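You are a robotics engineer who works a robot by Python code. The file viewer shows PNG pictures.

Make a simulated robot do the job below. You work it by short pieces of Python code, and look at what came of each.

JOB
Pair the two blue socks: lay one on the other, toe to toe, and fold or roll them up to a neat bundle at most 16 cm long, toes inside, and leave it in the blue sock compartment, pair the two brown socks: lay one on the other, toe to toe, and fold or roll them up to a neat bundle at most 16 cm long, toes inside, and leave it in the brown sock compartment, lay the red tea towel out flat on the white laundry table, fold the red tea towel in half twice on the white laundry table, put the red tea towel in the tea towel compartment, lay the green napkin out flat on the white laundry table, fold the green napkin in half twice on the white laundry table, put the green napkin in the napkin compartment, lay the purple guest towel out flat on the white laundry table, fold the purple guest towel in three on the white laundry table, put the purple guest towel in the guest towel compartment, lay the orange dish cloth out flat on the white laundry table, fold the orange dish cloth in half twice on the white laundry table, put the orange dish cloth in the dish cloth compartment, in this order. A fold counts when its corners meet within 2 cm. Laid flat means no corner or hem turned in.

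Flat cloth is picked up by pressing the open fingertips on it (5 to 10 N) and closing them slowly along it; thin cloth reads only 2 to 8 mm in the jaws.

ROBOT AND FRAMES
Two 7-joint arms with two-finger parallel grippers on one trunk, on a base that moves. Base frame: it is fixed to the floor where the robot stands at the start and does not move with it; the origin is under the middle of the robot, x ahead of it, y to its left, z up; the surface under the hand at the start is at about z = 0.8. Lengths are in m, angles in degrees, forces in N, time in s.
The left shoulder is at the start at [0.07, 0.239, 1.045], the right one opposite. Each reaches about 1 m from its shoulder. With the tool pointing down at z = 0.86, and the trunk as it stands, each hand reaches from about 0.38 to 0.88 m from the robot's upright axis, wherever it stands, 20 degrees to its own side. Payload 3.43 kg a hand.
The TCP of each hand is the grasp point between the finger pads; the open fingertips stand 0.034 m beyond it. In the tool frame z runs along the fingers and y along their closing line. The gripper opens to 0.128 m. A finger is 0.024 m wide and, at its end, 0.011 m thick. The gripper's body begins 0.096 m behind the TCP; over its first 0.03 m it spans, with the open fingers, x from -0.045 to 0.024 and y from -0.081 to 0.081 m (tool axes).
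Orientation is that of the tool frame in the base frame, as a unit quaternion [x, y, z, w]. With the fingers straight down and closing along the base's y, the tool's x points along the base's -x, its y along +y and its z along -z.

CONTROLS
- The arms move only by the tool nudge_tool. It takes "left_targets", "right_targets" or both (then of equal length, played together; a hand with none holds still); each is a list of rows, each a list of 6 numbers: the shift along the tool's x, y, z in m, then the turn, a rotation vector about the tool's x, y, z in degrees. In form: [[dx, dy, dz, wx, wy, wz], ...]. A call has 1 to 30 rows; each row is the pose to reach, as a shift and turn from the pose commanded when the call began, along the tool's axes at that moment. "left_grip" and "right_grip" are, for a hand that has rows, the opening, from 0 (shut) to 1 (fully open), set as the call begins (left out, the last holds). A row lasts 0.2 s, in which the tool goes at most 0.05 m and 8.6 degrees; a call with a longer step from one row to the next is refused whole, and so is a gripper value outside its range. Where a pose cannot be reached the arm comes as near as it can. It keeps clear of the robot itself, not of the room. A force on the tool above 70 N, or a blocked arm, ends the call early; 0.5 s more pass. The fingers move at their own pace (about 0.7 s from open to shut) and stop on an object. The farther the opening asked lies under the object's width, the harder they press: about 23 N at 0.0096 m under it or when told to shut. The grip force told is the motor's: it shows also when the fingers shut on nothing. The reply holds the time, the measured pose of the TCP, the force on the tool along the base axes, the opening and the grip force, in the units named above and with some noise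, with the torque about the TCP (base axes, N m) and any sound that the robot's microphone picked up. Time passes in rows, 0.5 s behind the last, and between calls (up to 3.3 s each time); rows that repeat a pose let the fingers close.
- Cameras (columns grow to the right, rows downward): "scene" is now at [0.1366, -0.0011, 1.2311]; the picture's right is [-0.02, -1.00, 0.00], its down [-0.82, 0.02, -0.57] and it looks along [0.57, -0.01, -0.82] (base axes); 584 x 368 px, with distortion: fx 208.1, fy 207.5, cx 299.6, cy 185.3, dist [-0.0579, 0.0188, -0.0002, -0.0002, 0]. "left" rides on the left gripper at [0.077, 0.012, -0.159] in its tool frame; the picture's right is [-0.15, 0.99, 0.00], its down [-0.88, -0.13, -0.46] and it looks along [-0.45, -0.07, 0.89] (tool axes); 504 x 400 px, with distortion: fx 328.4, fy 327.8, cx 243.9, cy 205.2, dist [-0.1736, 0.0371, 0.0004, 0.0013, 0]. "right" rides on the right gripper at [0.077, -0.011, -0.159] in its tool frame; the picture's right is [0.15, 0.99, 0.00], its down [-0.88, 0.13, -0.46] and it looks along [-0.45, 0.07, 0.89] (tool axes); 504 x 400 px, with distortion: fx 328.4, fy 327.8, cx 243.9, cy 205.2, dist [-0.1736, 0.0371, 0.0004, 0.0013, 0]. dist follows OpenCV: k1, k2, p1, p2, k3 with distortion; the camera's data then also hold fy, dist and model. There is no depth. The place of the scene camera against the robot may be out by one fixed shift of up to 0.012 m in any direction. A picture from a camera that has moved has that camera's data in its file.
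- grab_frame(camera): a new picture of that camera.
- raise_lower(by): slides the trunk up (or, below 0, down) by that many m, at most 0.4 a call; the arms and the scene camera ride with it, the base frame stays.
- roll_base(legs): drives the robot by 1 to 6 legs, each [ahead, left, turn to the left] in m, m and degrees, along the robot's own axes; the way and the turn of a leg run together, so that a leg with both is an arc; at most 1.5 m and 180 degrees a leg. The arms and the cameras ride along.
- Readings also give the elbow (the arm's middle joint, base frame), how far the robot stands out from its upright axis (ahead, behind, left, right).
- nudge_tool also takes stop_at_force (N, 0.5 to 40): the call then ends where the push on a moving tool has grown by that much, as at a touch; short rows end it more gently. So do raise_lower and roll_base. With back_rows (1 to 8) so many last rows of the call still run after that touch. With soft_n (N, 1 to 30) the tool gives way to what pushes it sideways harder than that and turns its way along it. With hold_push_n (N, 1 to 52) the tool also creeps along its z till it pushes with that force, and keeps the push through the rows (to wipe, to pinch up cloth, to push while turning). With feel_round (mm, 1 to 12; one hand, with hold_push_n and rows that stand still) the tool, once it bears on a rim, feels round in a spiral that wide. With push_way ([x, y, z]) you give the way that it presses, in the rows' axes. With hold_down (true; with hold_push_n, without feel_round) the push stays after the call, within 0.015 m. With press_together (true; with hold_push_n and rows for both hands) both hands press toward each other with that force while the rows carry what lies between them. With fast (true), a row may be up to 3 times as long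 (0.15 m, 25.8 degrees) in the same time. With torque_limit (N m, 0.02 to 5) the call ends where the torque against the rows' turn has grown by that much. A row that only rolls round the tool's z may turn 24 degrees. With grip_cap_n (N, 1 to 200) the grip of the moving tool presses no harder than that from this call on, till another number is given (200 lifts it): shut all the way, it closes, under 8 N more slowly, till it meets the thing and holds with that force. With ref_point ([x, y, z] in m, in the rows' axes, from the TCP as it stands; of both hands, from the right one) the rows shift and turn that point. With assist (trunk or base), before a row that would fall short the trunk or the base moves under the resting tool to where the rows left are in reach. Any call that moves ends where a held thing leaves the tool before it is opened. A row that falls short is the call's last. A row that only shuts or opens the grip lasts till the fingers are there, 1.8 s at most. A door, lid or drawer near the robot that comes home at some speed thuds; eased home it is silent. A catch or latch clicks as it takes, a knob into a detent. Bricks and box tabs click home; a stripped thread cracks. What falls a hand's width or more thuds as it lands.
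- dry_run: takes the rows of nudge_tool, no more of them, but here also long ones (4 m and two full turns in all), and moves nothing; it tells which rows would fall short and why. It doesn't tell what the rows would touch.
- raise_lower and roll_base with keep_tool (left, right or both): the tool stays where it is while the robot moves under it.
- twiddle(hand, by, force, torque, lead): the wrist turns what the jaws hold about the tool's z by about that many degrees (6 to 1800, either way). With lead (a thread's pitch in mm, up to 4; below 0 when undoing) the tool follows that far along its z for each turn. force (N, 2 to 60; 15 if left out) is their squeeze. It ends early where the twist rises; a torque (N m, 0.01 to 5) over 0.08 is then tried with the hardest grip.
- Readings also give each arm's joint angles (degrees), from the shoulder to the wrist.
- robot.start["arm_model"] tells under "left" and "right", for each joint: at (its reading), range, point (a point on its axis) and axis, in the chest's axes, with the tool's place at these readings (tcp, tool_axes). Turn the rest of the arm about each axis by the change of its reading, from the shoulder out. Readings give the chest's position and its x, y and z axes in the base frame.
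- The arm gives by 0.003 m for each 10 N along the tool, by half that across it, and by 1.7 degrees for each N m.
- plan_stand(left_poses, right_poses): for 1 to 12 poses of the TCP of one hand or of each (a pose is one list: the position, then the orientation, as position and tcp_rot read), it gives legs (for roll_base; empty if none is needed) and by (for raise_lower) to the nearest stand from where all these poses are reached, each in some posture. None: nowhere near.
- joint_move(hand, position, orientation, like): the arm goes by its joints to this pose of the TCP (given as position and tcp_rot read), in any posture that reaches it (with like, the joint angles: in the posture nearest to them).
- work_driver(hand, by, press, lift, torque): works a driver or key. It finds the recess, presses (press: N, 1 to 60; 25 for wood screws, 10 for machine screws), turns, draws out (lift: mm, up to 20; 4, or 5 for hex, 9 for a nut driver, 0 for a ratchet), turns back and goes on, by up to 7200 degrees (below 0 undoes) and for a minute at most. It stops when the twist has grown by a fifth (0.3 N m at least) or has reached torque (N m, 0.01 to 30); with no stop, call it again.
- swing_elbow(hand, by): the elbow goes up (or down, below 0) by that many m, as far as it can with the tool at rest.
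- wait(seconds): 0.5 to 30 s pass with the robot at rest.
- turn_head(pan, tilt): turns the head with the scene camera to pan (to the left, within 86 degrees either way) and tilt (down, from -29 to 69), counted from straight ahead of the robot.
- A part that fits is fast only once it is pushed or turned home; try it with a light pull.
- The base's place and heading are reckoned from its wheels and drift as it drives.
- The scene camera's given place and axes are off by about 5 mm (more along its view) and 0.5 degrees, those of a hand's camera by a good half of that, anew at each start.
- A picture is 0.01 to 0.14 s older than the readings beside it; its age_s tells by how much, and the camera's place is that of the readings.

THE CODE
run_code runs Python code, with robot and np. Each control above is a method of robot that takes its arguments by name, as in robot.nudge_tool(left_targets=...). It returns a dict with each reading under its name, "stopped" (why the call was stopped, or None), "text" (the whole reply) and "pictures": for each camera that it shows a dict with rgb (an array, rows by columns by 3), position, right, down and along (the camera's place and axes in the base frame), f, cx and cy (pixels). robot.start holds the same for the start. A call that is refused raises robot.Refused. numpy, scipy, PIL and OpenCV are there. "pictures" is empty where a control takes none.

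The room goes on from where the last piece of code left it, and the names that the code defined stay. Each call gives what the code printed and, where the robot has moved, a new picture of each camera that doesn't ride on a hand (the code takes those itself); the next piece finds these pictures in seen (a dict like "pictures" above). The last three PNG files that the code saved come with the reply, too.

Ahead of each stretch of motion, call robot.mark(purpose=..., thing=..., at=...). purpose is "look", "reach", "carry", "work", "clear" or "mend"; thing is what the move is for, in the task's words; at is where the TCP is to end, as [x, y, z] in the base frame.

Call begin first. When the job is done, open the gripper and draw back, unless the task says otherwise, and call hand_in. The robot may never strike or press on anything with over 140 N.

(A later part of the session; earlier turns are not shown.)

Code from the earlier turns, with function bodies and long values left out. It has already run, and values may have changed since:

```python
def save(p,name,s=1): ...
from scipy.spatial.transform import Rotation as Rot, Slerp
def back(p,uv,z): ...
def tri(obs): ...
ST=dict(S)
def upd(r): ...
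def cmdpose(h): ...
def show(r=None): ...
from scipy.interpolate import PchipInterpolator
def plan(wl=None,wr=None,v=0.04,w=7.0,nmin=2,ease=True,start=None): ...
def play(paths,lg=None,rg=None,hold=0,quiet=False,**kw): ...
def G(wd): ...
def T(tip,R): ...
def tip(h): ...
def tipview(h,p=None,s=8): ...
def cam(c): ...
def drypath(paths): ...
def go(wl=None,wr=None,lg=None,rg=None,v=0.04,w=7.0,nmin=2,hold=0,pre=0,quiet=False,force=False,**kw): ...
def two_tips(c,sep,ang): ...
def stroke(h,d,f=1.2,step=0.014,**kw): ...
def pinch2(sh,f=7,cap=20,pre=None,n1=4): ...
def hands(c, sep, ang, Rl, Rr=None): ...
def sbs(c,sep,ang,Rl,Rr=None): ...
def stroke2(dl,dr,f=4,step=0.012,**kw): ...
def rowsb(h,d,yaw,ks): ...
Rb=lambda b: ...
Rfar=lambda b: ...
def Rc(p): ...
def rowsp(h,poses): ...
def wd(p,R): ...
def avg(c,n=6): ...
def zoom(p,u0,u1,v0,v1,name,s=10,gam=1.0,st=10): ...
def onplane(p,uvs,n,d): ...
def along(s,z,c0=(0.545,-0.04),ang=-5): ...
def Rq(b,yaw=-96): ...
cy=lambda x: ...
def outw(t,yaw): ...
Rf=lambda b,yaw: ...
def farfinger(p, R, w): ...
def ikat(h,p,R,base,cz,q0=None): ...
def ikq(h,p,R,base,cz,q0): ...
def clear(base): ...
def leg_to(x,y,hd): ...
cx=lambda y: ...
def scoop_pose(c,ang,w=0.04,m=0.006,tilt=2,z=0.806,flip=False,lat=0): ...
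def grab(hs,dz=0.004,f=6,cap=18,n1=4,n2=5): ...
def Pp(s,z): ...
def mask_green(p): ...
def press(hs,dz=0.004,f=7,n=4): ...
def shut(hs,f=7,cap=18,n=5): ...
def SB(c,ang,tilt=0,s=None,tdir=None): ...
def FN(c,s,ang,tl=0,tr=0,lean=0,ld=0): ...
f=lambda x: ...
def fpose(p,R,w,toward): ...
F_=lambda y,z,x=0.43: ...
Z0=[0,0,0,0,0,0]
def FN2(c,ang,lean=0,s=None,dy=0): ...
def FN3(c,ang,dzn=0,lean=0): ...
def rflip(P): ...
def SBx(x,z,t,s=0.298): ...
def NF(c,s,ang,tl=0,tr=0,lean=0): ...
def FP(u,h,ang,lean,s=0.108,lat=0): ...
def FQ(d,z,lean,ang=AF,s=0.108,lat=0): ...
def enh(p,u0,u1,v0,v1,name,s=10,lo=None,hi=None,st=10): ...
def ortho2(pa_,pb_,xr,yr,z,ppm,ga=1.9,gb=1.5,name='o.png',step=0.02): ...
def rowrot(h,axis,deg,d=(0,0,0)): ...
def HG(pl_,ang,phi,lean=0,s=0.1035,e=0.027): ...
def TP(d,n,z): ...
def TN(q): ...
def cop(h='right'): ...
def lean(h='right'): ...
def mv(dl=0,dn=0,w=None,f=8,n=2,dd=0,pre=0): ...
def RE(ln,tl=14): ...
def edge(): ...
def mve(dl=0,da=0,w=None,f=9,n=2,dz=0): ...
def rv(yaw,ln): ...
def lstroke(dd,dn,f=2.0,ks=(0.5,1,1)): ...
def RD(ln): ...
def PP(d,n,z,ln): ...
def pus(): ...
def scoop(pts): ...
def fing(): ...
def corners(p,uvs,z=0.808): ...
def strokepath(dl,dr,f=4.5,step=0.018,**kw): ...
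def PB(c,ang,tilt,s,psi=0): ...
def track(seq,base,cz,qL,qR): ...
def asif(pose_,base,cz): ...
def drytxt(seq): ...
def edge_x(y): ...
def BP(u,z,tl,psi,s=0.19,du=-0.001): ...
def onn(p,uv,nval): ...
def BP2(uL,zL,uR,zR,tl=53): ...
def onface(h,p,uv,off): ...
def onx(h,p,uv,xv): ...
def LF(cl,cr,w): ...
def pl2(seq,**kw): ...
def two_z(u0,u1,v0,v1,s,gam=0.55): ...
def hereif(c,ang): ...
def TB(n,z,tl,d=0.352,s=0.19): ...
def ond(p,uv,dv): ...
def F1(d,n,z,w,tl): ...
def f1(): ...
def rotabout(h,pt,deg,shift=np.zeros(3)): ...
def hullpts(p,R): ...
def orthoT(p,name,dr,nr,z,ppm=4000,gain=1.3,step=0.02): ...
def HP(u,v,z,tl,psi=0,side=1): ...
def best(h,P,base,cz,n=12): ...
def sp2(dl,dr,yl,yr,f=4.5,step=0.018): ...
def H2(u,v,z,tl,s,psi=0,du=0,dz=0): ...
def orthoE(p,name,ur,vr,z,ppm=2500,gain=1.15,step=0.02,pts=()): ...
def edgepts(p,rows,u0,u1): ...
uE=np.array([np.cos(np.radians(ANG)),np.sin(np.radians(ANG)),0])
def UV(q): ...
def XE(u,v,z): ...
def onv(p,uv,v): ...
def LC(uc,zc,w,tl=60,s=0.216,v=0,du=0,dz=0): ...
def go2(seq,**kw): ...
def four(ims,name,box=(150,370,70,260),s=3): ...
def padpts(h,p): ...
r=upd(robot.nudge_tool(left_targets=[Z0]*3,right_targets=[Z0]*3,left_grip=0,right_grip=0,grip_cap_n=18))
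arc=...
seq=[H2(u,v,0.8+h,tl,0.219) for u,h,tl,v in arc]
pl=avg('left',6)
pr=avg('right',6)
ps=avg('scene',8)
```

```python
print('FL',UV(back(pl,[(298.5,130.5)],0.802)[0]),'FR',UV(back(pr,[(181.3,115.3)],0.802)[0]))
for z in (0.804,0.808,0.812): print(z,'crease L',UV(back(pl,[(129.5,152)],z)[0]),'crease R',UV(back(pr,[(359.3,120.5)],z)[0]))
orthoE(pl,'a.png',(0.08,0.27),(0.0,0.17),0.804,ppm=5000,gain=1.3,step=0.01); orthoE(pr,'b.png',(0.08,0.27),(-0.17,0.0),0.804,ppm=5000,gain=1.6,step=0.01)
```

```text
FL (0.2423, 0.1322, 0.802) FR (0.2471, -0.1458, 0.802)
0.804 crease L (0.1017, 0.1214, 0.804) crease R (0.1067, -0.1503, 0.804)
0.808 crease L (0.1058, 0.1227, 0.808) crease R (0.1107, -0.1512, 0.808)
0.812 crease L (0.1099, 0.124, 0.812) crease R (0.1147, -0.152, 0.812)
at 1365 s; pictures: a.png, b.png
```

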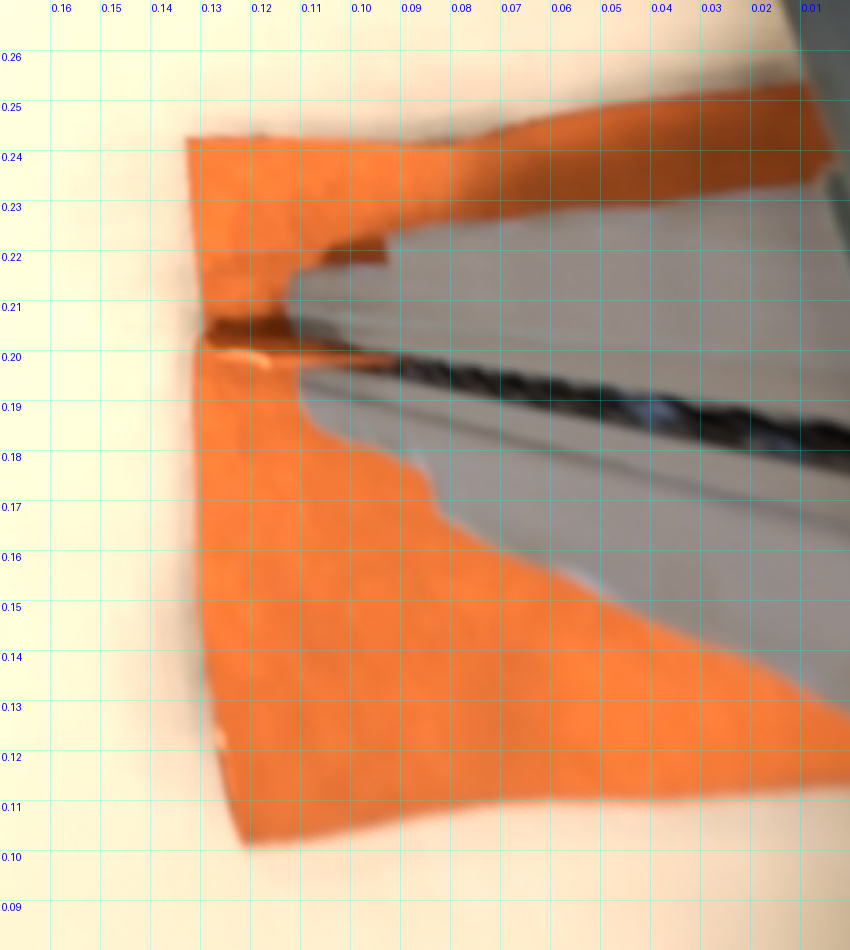

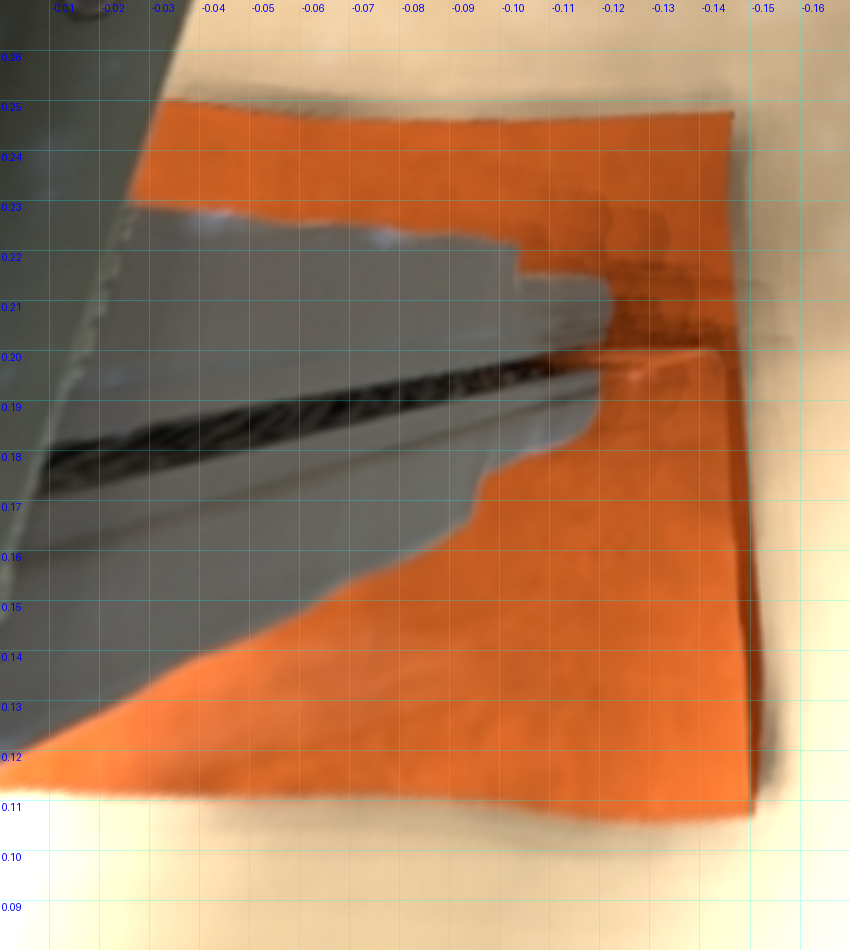

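```python
go2([H2(0.214,-0.006,0.814,-25,0.219)],v=0.008,quiet=True)
robot.mark(purpose='clear',thing='orange dish cloth',at=list(H2(0.235,-0.006,0.86,-5,0.219)[0][0]))
pa=plan([H2(0.216,-0.006,0.817,-23,0.219)[0],H2(0.232,-0.006,0.819,-17,0.219)[0]],[H2(0.216,-0.006,0.817,-23,0.219)[1],H2(0.232,-0.006,0.819,-17,0.219)[1]],v=0.005,w=3)
print(drypath(pa),len(pa['left']))
play(pa,lg=G(0.04),rg=G(0.04))
pl=avg('left',6); pr=avg('right',6); ps=avg('scene',8)
four([pl,pr],'a.png',box=(110,390,80,260),s=3)
orthoE(ps,'b.png',(0.02,0.32),(-0.2,0.2),0.803,ppm=2500)
```

```text
True 5
t 1367.9 stopped: None | chest [-0.2526, -0.1512, 1.3574] base [-0.2581, -0.1518, -5.4]
  left [0.3999, -0.1066, 0.8501] q [0.74, 0.655, -0.099, -0.113] F [-0.4, 0.4, -0.1] w 0.0401 gf 0.0 J [60.6, 10.9, -74.3, 52.3, 71.8, -93.0, -52.4]
  right [0.3715, -0.3251, 0.8518] q [-0.655, 0.741, 0.112, -0.1] F [0.1, -1.0, 0.4] w 0.04 gf 0.1 J [58.3, 13.3, -70.0, 56.2, 69.2, -95.0, -48.8]
  >> left joints allow a turn about the tool's z of: [120.0, -230.0] / right joints allow a turn about the tool's z of: [230.0, -120.0]
at 1368 s; pictures: scene, a.png, b.png
```

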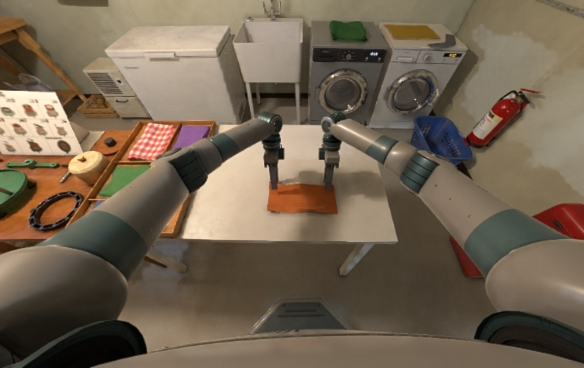

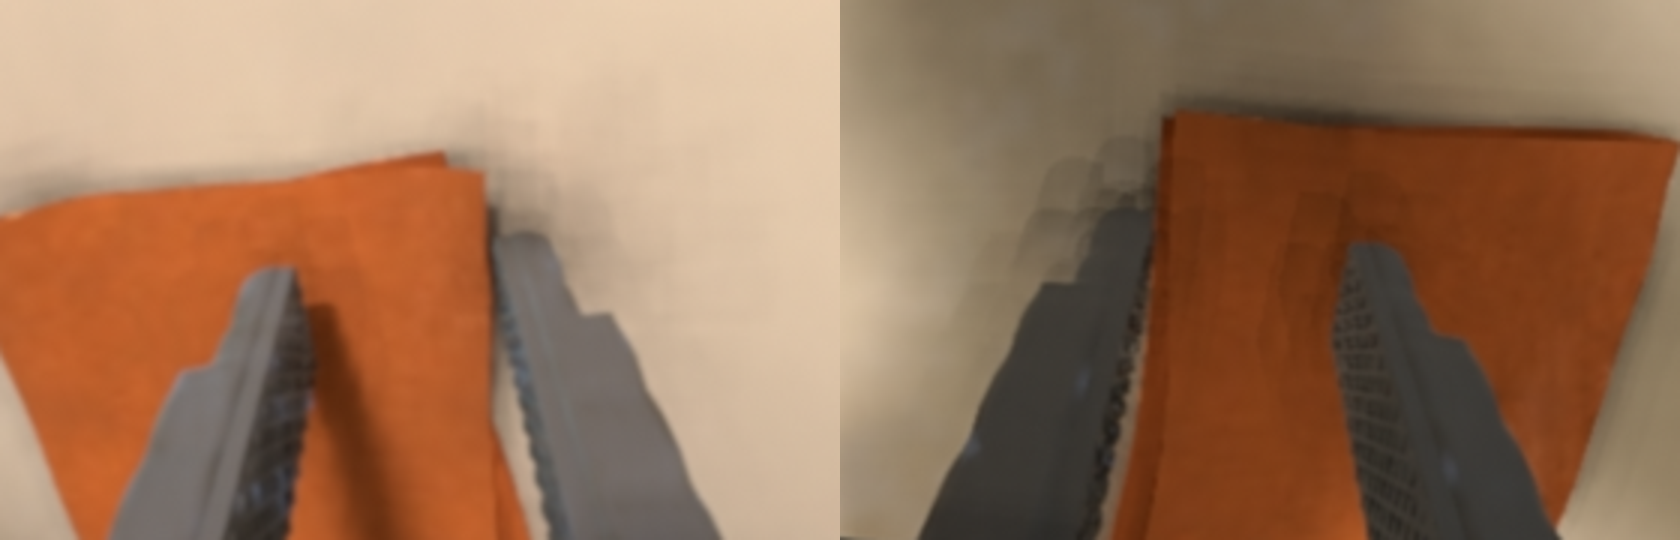

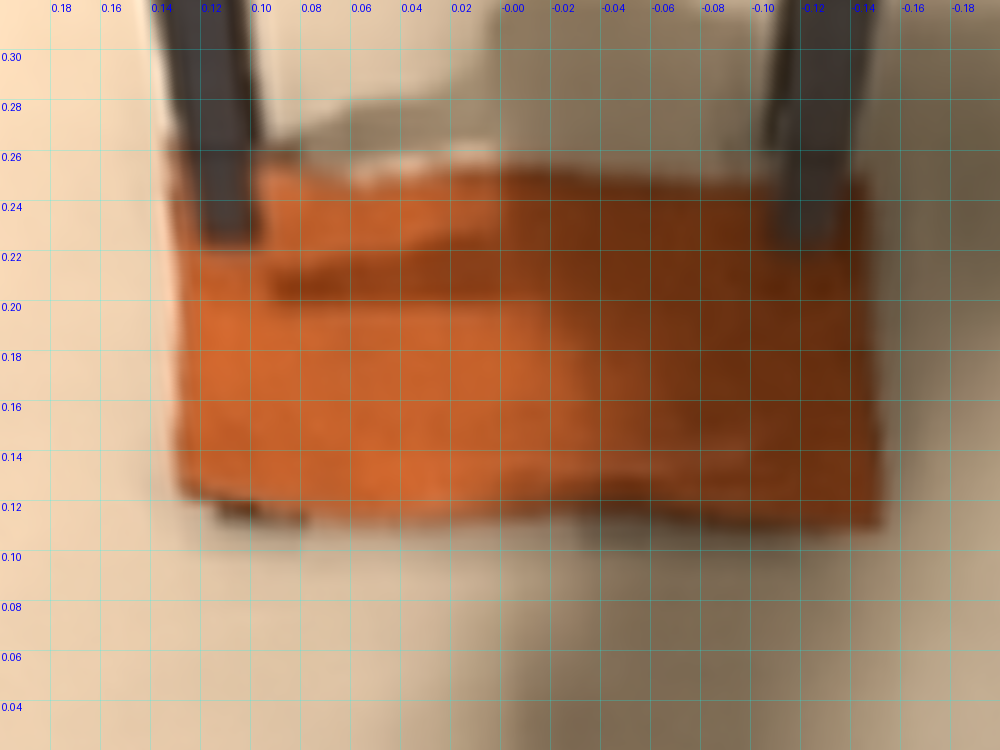

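```python
go2([H2(0.240,-0.006,0.835,-12,0.219),H2(0.225,-0.007,0.865,-4,0.21),H2(0.187,-0.008,0.865,0,0.195)],lg=G(0.064),rg=G(0.064),v=0.02)
pl=avg('left',8); pr=avg('right',8); ps=avg('scene',10)
orthoE(pl,'a.png',(0.08,0.28),(-0.02,0.17),0.804,ppm=5000,gain=1.3,step=0.01); orthoE(pr,'b.png',(0.08,0.28),(-0.18,0.01),0.804,ppm=5000,gain=1.5,step=0.01)
orthoE(ps,'c.png',(0.06,0.3),(-0.2,0.2),0.803,ppm=2500)
```

```text
t 1370.4 stopped: None | chest [-0.2551, -0.1512, 1.3579] base [-0.2581, -0.1518, -5.4]
  left [0.3404, -0.1173, 0.8994] q [0.749, 0.663, 0.002, 0.0] F [-0.3, -0.1, 0.7] w 0.0639 gf 0.2 J [58.3, 23.4, -76.6, 91.7, 60.6, -90.4, -26.9]
  right [0.3196, -0.3104, 0.8997] q [-0.663, 0.749, 0.0, -0.002] F [-0.6, -0.9, 0.3] w 0.0642 gf 0.0 J [55.4, 24.8, -72.3, 93.1, 58.8, -93.1, -25.6]
  >> left joints allow a turn about the tool's z of: [150.0, -220.0] / right joints allow a turn about the tool's z of: [220.0, -150.0]
at 1370 s; pictures: scene, a.png, b.png, c.png
```

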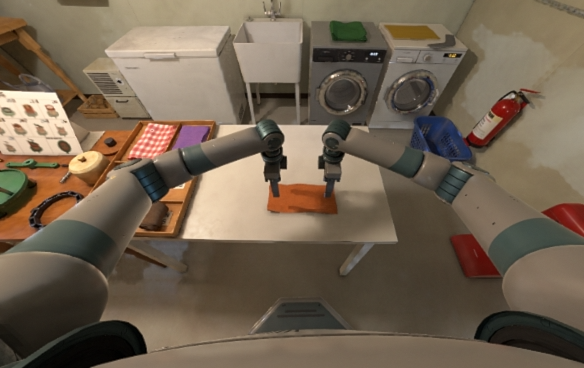

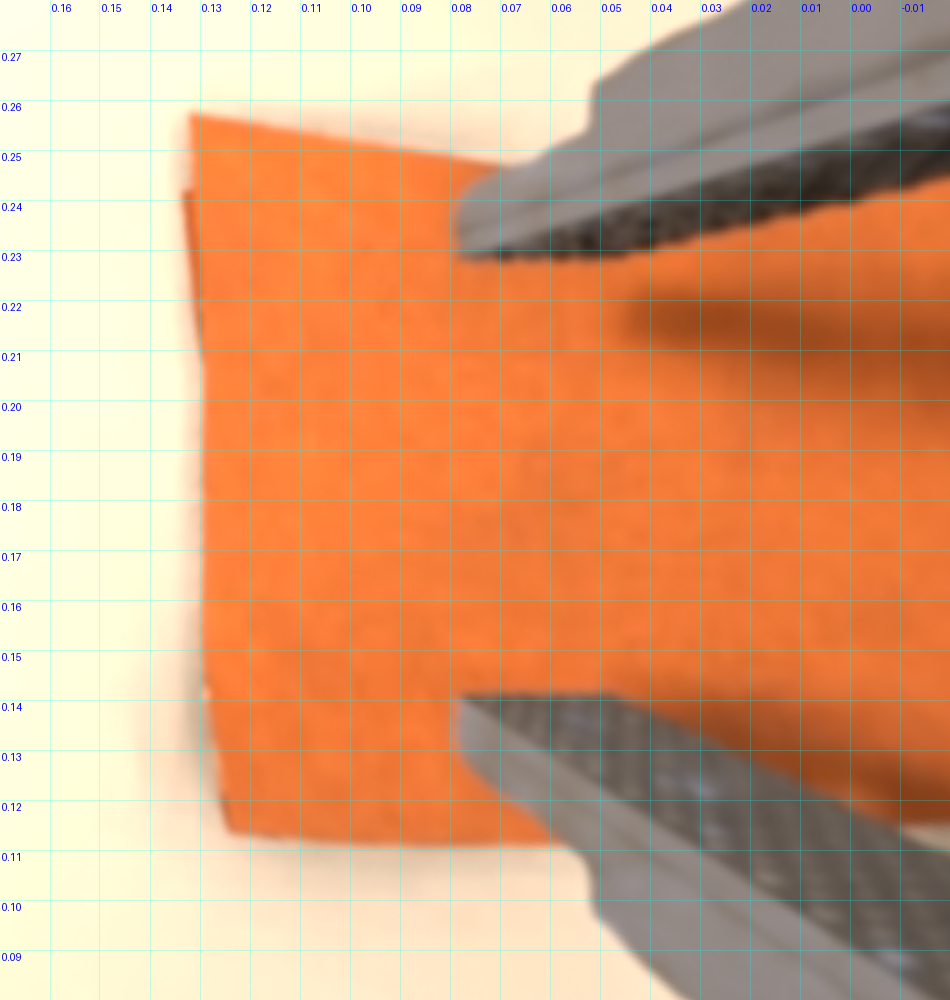

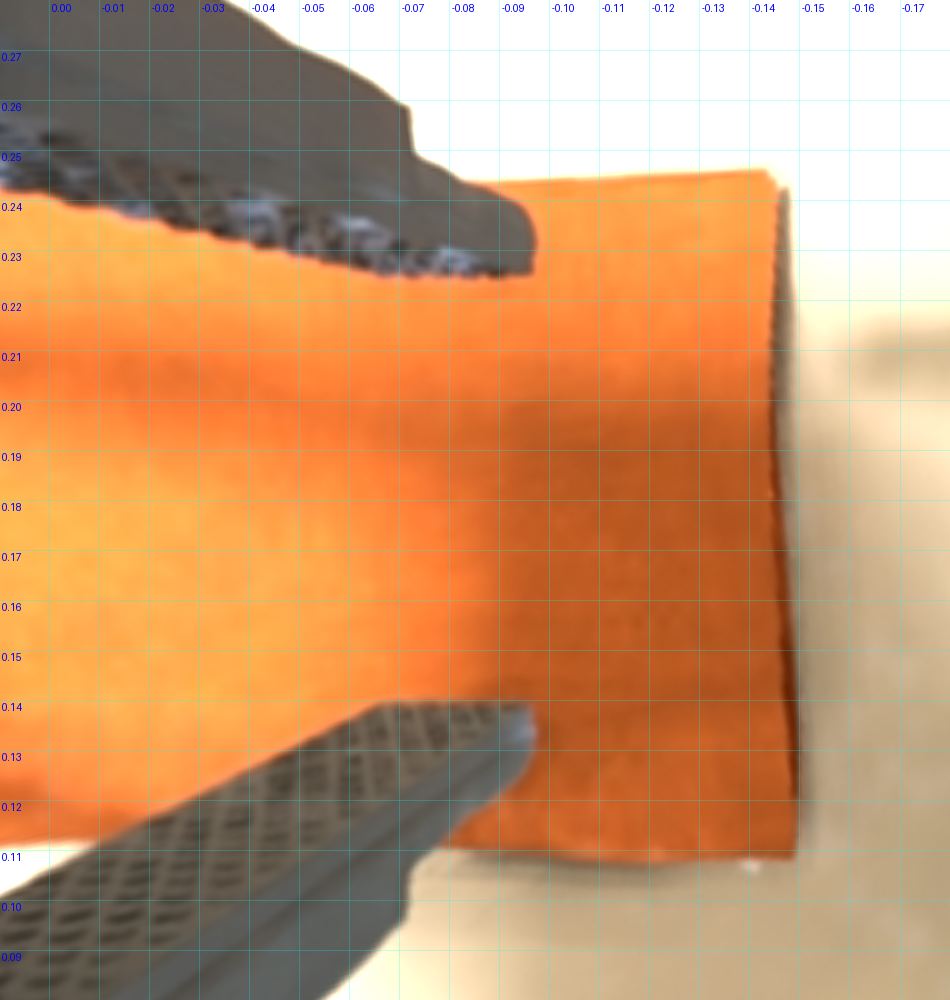

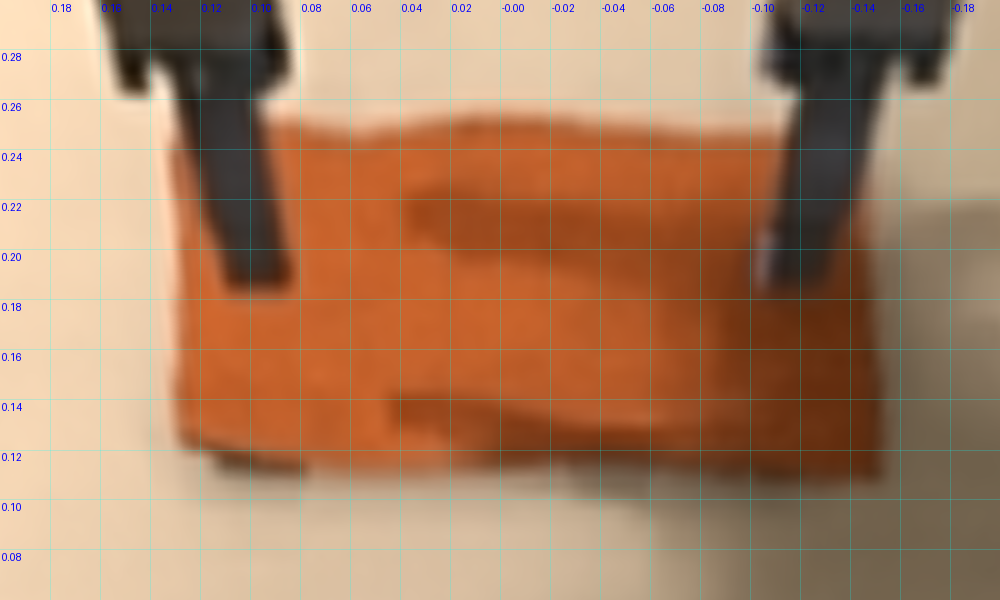

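```python
robot.mark(purpose='work',thing='orange dish cloth',at=list(HP(0.1595,0.113,0.805,0,0,1)[0]))
go(wl=[HP(0.176,0.108,0.845,0,0,1),HP(0.176,0.113,0.828,0,0,1)],wr=[HP(0.178,-0.101,0.845,0,0,-1),HP(0.176,-0.099,0.828,0,0,-1)],lg=G(0.09),rg=G(0.09),v=0.012,hold=1,quiet=True)
p0=avg('left',4); print(ST['left_width'],ST['right_width'],UV(tip('left')))
go(wl=[HP(0.176,0.113,0.8185,0,0,1),HP(0.170,0.113,0.8155,0,0,1),HP(0.165,0.113,0.812,0,0,1),HP(0.1615,0.113,0.8075,0,0,1)],wr=[HP(0.176,-0.099,0.82,0,0,-1),HP(0.175,-0.099,0.816,0,0,-1),HP(0.174,-0.099,0.812,0,0,-1),HP(0.173,-0.099,0.8085,0,0,-1)],v=0.004)
pl=avg('left',6); pr=avg('right',6); print(UV(tip('left')),UV(tip('right')))
orthoE(pl,'a.png',(0.08,0.28),(-0.02,0.17),0.804,ppm=5000,gain=1.3,step=0.01); orthoE(pr,'b.png',(0.08,0.28),(-0.18,0.01),0.804,ppm=5000,gain=1.5,step=0.01); save(p0,'c.png',2)
```

```text
0.09 0.09 (0.1749, 0.1139, 0.8277)
t 1374.3 stopped: None | chest [-0.2553, -0.151, 1.3579] base [-0.2581, -0.1518, -5.4]
  left [0.3222, -0.0899, 0.8411] q [0.748, 0.664, -0.001, -0.003] F [0.9, -0.5, -0.2] w 0.09 gf 0.1 J [53.3, 26.0, -78.1, 91.1, 57.4, -85.5, -28.7]
  right [0.3065, -0.3009, 0.8418] q [-0.665, 0.747, -0.001, 0.002] F [0.8, 0.5, -0.5] w 0.09 gf 0.1 J [51.1, 23.7, -74.3, 90.0, 54.6, -87.8, -26.7]
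  >> left joints allow a turn about the tool's z of: [150.0, -250.0] / right joints allow a turn about the tool's z of: [250.0, -150.0]
(0.1637, 0.1126, 0.8071) (0.1736, -0.0988, 0.8078)
at 1374 s; pictures: scene, a.png, b.png, c.png
```

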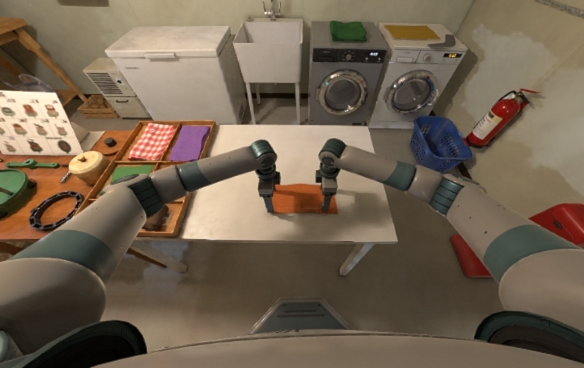

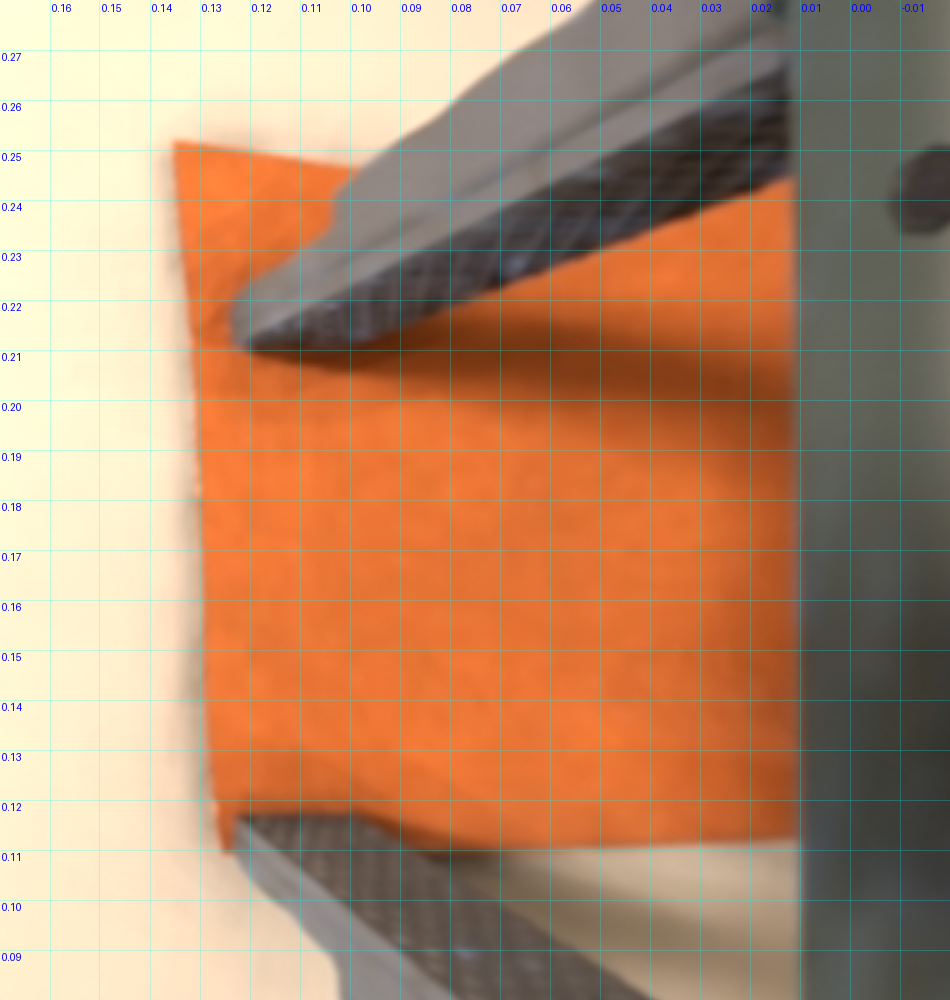

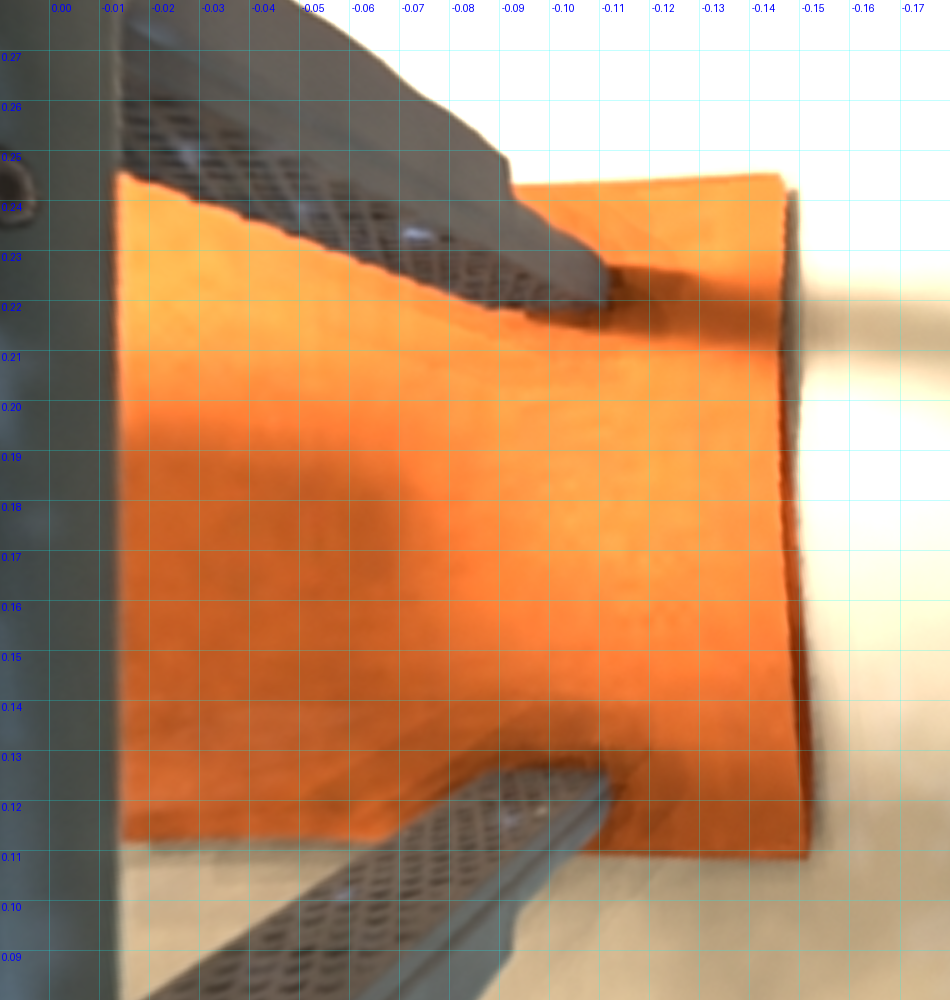

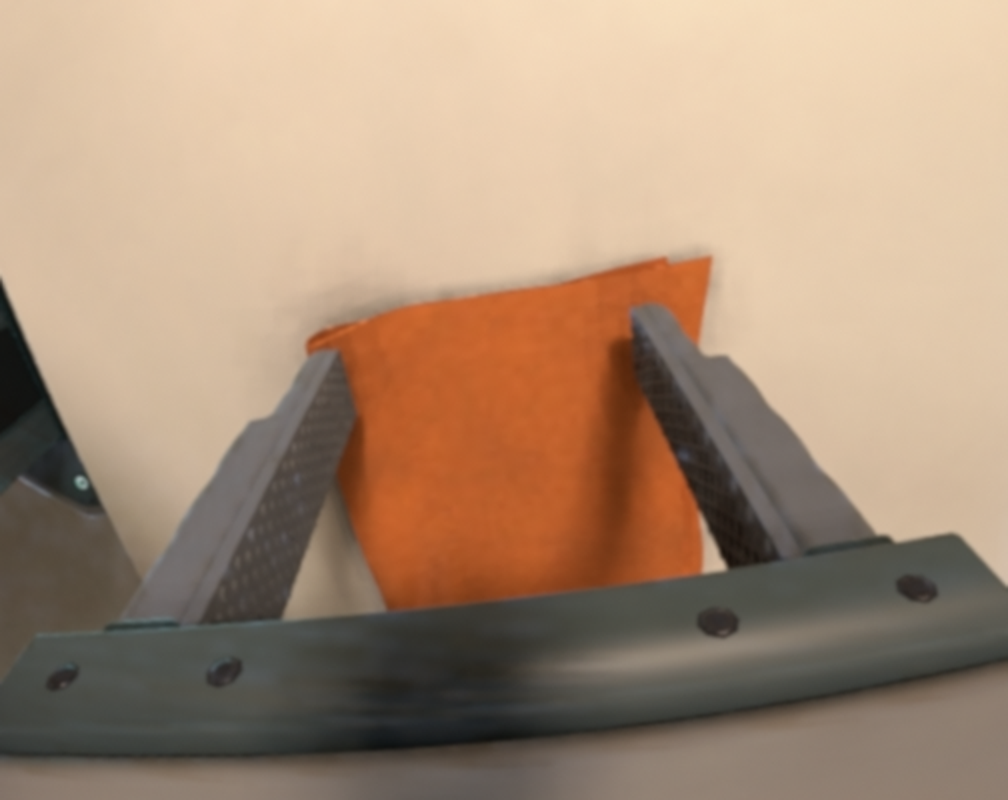

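```python
def rigid(hs,c0,keys,n):
    "keys: list of (k, centre uv, angle); gives poses of the hands moved rigidly with the cloth"
    K=np.array([k[0] for k in keys]); C=PchipInterpolator(K,np.array([k[1] for k in keys])); A=PchipInterpolator(K,[k[2] for k in keys]); out={}
    for h in hs:
        p0,R0=cmdpose(h); o=XE(*c0,0); L=[]
        for k in np.linspace(0,1,n+1)[1:]:
            Rz=Rot.from_euler('z',float(A(k)),degrees=True).as_matrix(); L.append((XE(*C(k),0)+Rz@(p0-o),Rz@R0))
        out[h]=L
    return out
c0=np.array([0.178,-0.0095]); th=-91.5
Rm=np.array([[np.cos(np.radians(th)),-np.sin(np.radians(th))],[np.sin(np.radians(th)),np.cos(np.radians(th))]])
c1=np.array([-0.032,0.004])-Rm@(np.array([0.177,-0.149])-c0); print(c1)
keys=[(0,c0,0),(0.08,c0,-6),(0.55,c0+[-0.004,0.004],-70),(0.74,c0+[-0.022,0.008],-89),(0.9,c1+[0.012,0],th),(1,c1,th)]
pa=rigid(('left','right'),c0,keys,24); print(drypath(pa),UV(pa['left'][-1][0]),UV(pa['right'][-1][0]))
assert drypath(pa)
robot.mark(purpose='work',thing='orange dish cloth',at=list(pa['right'][-1][0]))
press(['left','right'],dz=0.002,f=4.5,n=3)
pa=rigid(('left','right'),c0,keys,24)
play(pa,hold_push_n=4)
print(UV(tip('left')),UV(tip('right')))
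pl=avg('left',6); pr=avg('right',6); ps=avg('scene',8)
orthoE(pl,'a.png',(0.1,0.29),(-0.1,0.1),0.804,ppm=4500,gain=1.3,step=0.01); orthoE(pr,'b.png',(-0.06,0.13),(-0.1,0.1),0.802,ppm=4500,gain=1.3,step=0.01)
```

```text
[ 0.1074 -0.0007]
True (0.2298, 0.0102, 0.8411) (0.0183, 0.0062, 0.8418)
left [ 0.3215 -0.0884  0.8371] F [0.  0.6 4.7] mean [-0.24  0.47  2.13] tq [-0.03 -0.15 -0.02] centre of pressure 0.0319 -0.0107 zaxis [-0.0013  0.0015 -1.    ]
right [ 0.306  -0.3014  0.8362] F [ 0.1 -0.3  2.9] mean [ 0.04 -0.24  0.86] tq [-0.05 -0.12 -0.01] centre of pressure 0.0402 -0.0137 zaxis [ 0.0058  0.0025 -1.    ]
t 1380.5 stopped: None | chest [-0.2561, -0.1503, 1.357] base [-0.258, -0.1518, -5.4]
  left [0.3774, -0.1994, 0.8364] q [0.998, -0.071, 0.002, 0.002] F [0.5, -0.2, 5.5] w 0.09 gf 0.1 J [62.1, 9.7, -87.5, 68.1, 64.8, -77.5, -122.3]
  right [0.1655, -0.177, 0.836] q [0.072, 0.997, -0.003, 0.001] F [2.2, -0.3, 3.5] w 0.09 gf 0.2 J [27.8, 9.5, -60.8, 106.0, 30.0, -109.9, 70.8]
  >> left joints allow a turn about the tool's z of: [50.0, -330.0] / right joints allow a turn about the tool's z of: [110.0, -290.0]
(0.2319, 0.0103, 0.8024) (0.0188, 0.0072, 0.802)
at 1380 s; pictures: scene, a.png, b.png
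```

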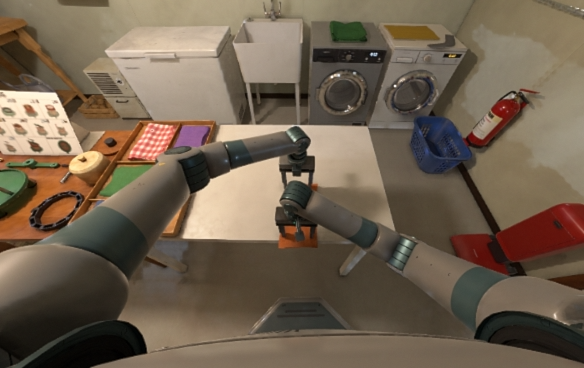

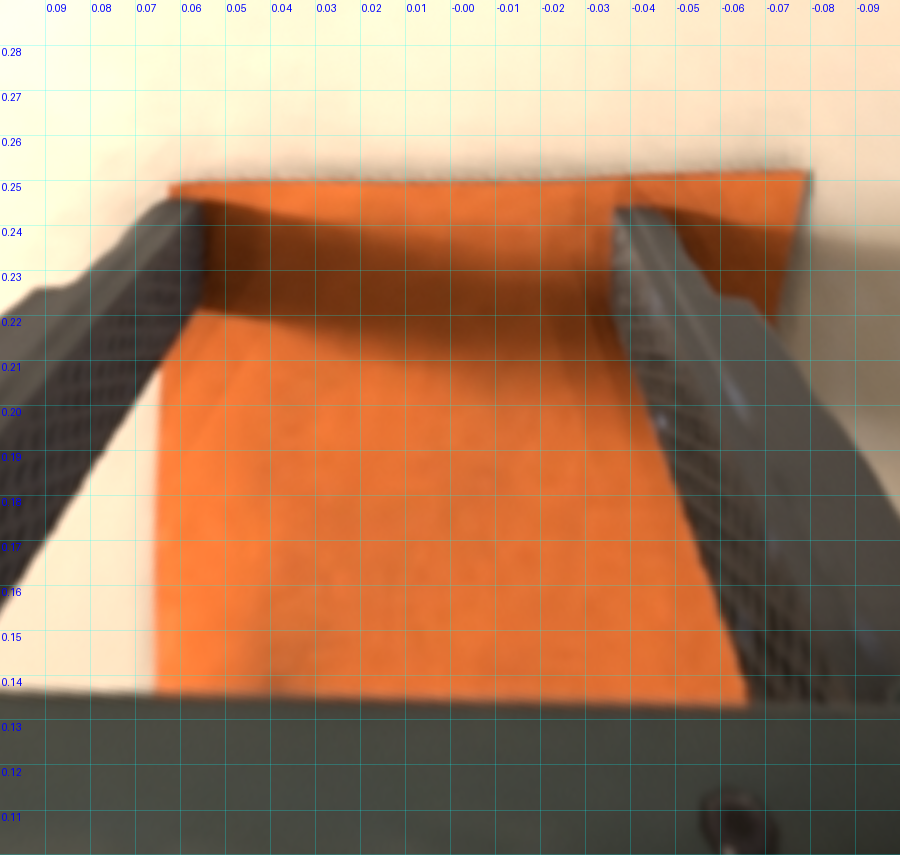

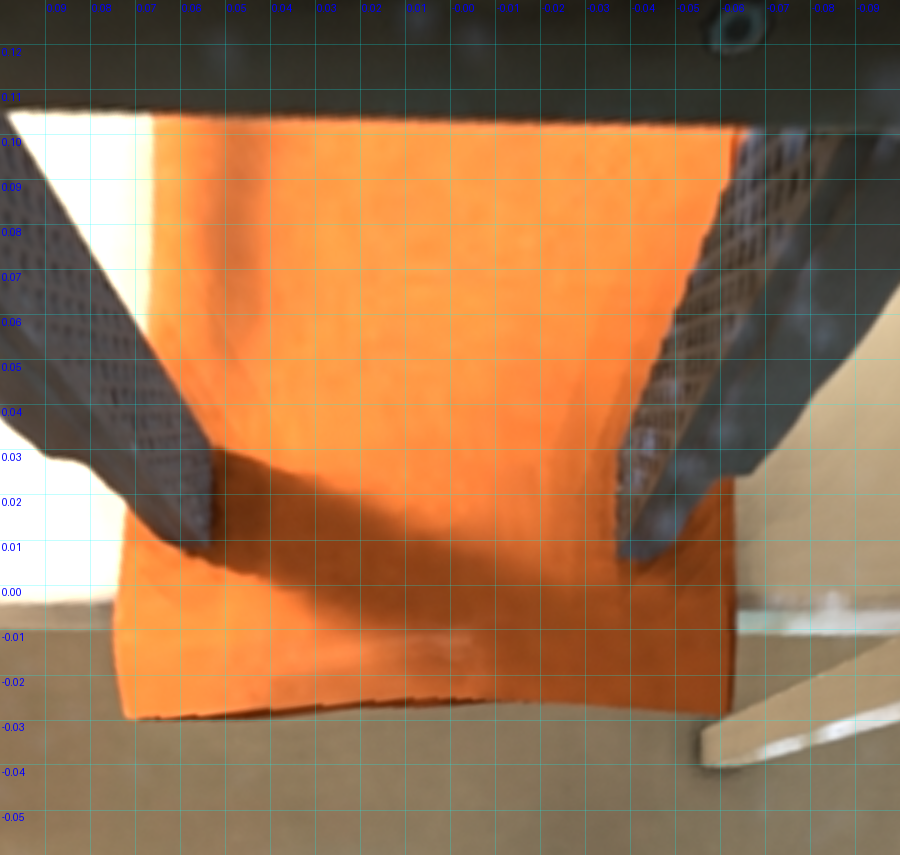

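```python
d_=(-uE*0.005)[:2]
sp2([d_*0.5,d_],[d_*0.5,d_],[0,0],[0,0],f=3.5)
pr0=avg('right',6)
def PR(u,v,z,phi,s):
    Rz=Rot.from_euler('z',phi,degrees=True).as_matrix(); o=XE(u,v,0); a,b_=H2(u,v,z,0,s)
    return (o+Rz@(a[0]-o),Rz@a[1]),(o+Rz@(b_[0]-o),Rz@b_[1])
v0=0.005
seq=[PR(0.12,0.009,0.83,-89,0.213),PR(0.10,0.008,0.86,-55,0.19),PR(0.06,0.006,0.865,-18,0.15),H2(0.01,v0,0.86,15,0.125),H2(-0.045,v0,0.84,46,0.11),H2(-0.052,v0,0.803,60,0.107)]
pa=plan([s[0] for s in seq],[s[1] for s in seq],0.03,7); print(len(pa['left']),drypath(pa))
```

```text
t 1381.5 stopped: None | chest [-0.2559, -0.1503, 1.3569] base [-0.2581, -0.1518, -5.4]
  left [0.372, -0.2, 0.8369] q [0.997, -0.072, 0.001, -0.002] F [0.4, -0.1, 2.8] w 0.09 gf 0.1 J [62.0, 9.9, -87.7, 69.4, 64.5, -78.0, -121.4]
  right [0.16, -0.1762, 0.8364] q [0.072, 0.997, -0.003, 0.001] F [1.4, 0.6, 4.1] w 0.09 gf 0.0 J [27.5, 9.6, -61.0, 106.6, 29.8, -110.2, 71.2]
  >> left joints allow a turn about the tool's z of: [50.0, -320.0] / right joints allow a turn about the tool's z of: [110.0, -290.0]
22 True
at 1382 s; pictures: scene
```

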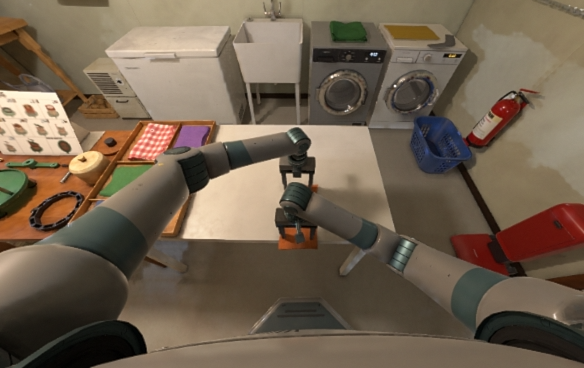

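```python
robot.mark(purpose='reach',thing='orange dish cloth',at=list(H2(0.0,v0,0.815,60,0.107)[0][0]))
go2([PR(0.12,0.009,0.825,-91,0.213)],v=0.02,quiet=True)
pl1=avg('left',6); pr1=avg('right',6)
go2(seq[1:],lg=G(0.058),rg=G(0.058),v=0.03,w=7)
print(UV(tip('left')),UV(tip('right')))
ps=avg('scene',8); pl=avg('left',6); pr=avg('right',6)
orthoE(ps,'a.png',(-0.08,0.3),(-0.15,0.15),0.802,ppm=2400); four([pl,pr],'b.png',box=(120,400,60,260),s=3); save(pr1,'c.png',2)
```

```text
t 1387.8 stopped: None | chest [-0.257, -0.1508, 1.3563] base [-0.2581, -0.1518, -5.4]
  left [0.0714, -0.1144, 0.822] q [0.649, 0.575, 0.329, 0.373] F [0.2, -0.4, -1.0] w 0.058 gf 0.1 J [21.1, 25.7, -107.4, 119.0, -46.2, -101.4, 8.4]
  right [0.0599, -0.2185, 0.8201] q [-0.574, 0.647, -0.377, 0.331] F [0.8, 0.0, -0.2] w 0.0577 gf 0.1 J [23.5, 19.2, -110.5, 115.3, -42.8, -108.4, 11.4]
  >> left joints allow a turn about the tool's z of: [140.0, -150.0] / right joints allow a turn about the tool's z of: [160.0, -140.0]
(-0.0528, 0.0582, 0.8048) (-0.0517, -0.0466, 0.8032)
at 1388 s; pictures: scene, a.png, b.png, c.png
```

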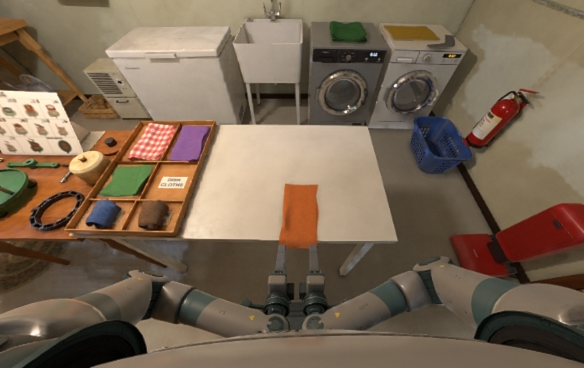

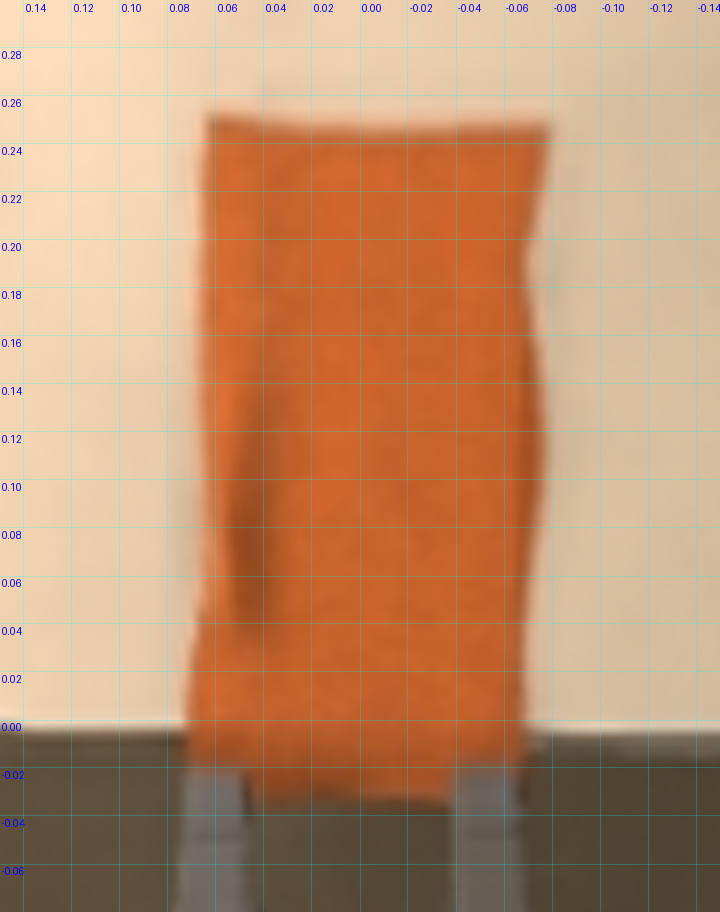

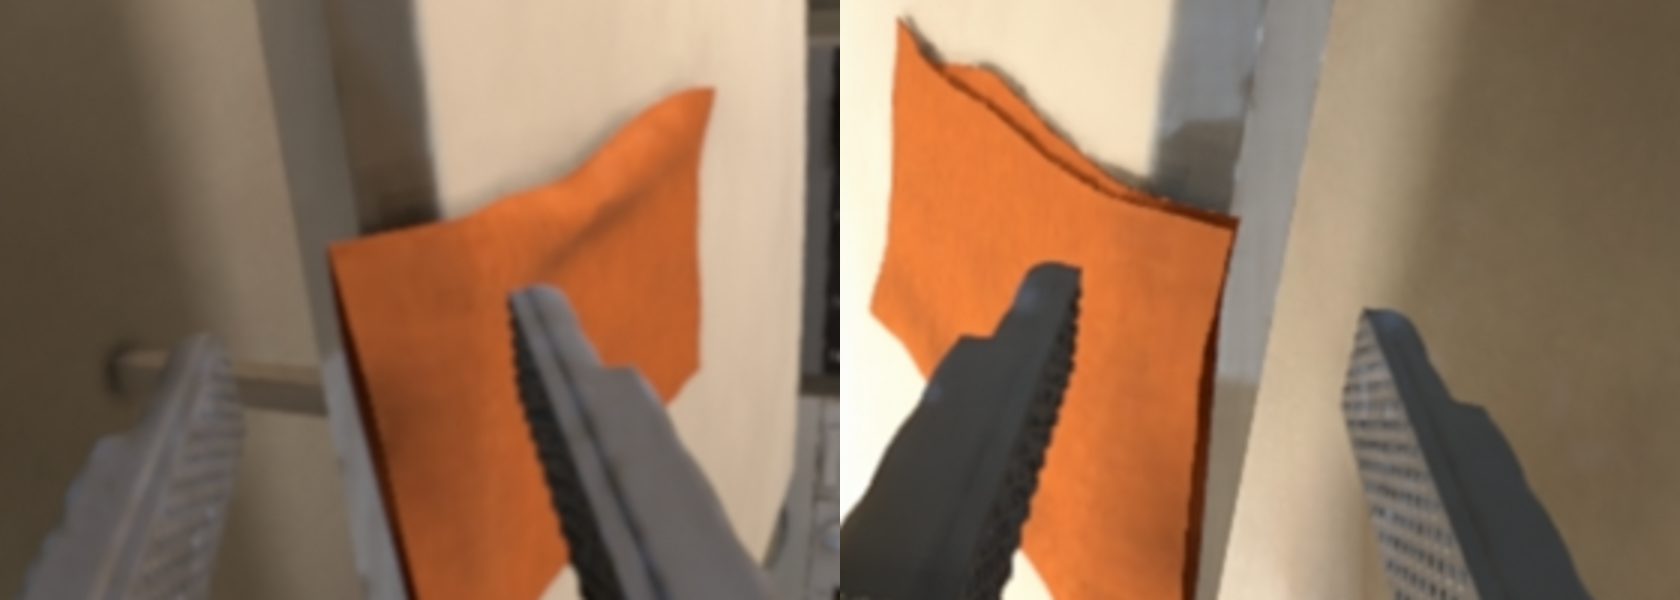

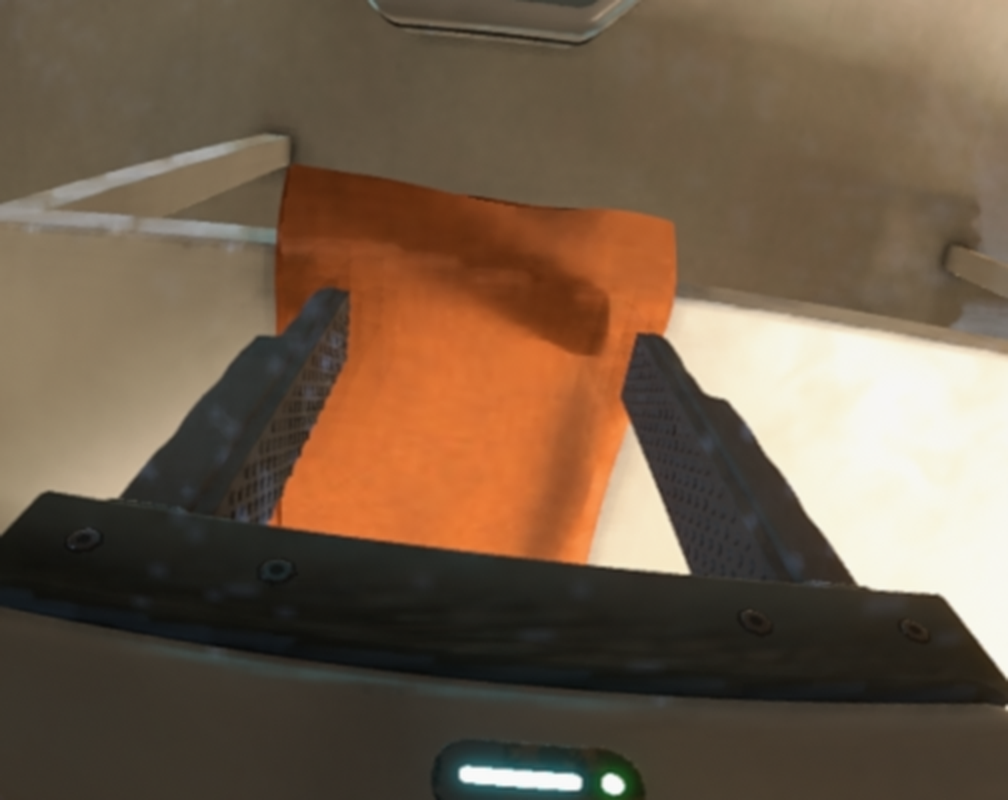

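```python
for a in (tri([(pl,(229.3,142)),(pr1,(336,110))]),tri([(pr,(253,132.7)),(pr1,(145,82))])):
    print(UV(a[0]),a[1])
print(onv(pl,(229.3,142),0.073),onv(pr,(253,132.7),-0.063))
for uv in ((237,180),(243,205)):
    print([onv(pl,uv,v) for v in (0.06,0.055,0.05,0.045,0.04,0.035)])
for uv in ((247,170),(245,195)):
    print([onv(pr,uv,-v) for v in (0.05,0.045,0.04,0.035,0.03,0.025)])
print('edge L',UV(back(pl,[(265,125)],0.80)[0]),'edge R',UV(back(pr,[(223.5,115)],0.80)[0]))
```

```text
(-0.0257, 0.0735, 0.7805) [0.0009, 0.0009]
(-0.029, -0.0664, 0.7859) [0.001, 0.001]
(-0.0216, 0.073, 0.7783) (-0.0149, -0.063, 0.7772)
[(-0.0571, 0.06, 0.8038), (-0.0467, 0.055, 0.7967), (-0.0363, 0.05, 0.7896), (-0.026, 0.045, 0.7825), (-0.0156, 0.04, 0.7753), (-0.0052, 0.035, 0.7682)]
[(-0.0865, 0.06, 0.8251), (-0.078, 0.055, 0.8194), (-0.0696, 0.05, 0.8137), (-0.0611, 0.045, 0.808), (-0.0527, 0.04, 0.8022), (-0.0442, 0.035, 0.7965)]
[(-0.0515, -0.05, 0.8013), (-0.0406, -0.045, 0.7941), (-0.0298, -0.04, 0.7869), (-0.0189, -0.035, 0.7796), (-0.008, -0.03, 0.7724), (0.0029, -0.025, 0.7652)]
[(-0.0828, -0.05, 0.8207), (-0.074, -0.045, 0.8148), (-0.0653, -0.04, 0.8089), (-0.0565, -0.035, 0.803), (-0.0477, -0.03, 0.7971), (-0.039, -0.025, 0.7912)]
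edge L (-0.0048, 0.0808, 0.8) edge R (-0.0086, -0.0741, 0.8)
at 1388 s; pictures: none, as the robot has not moved
```

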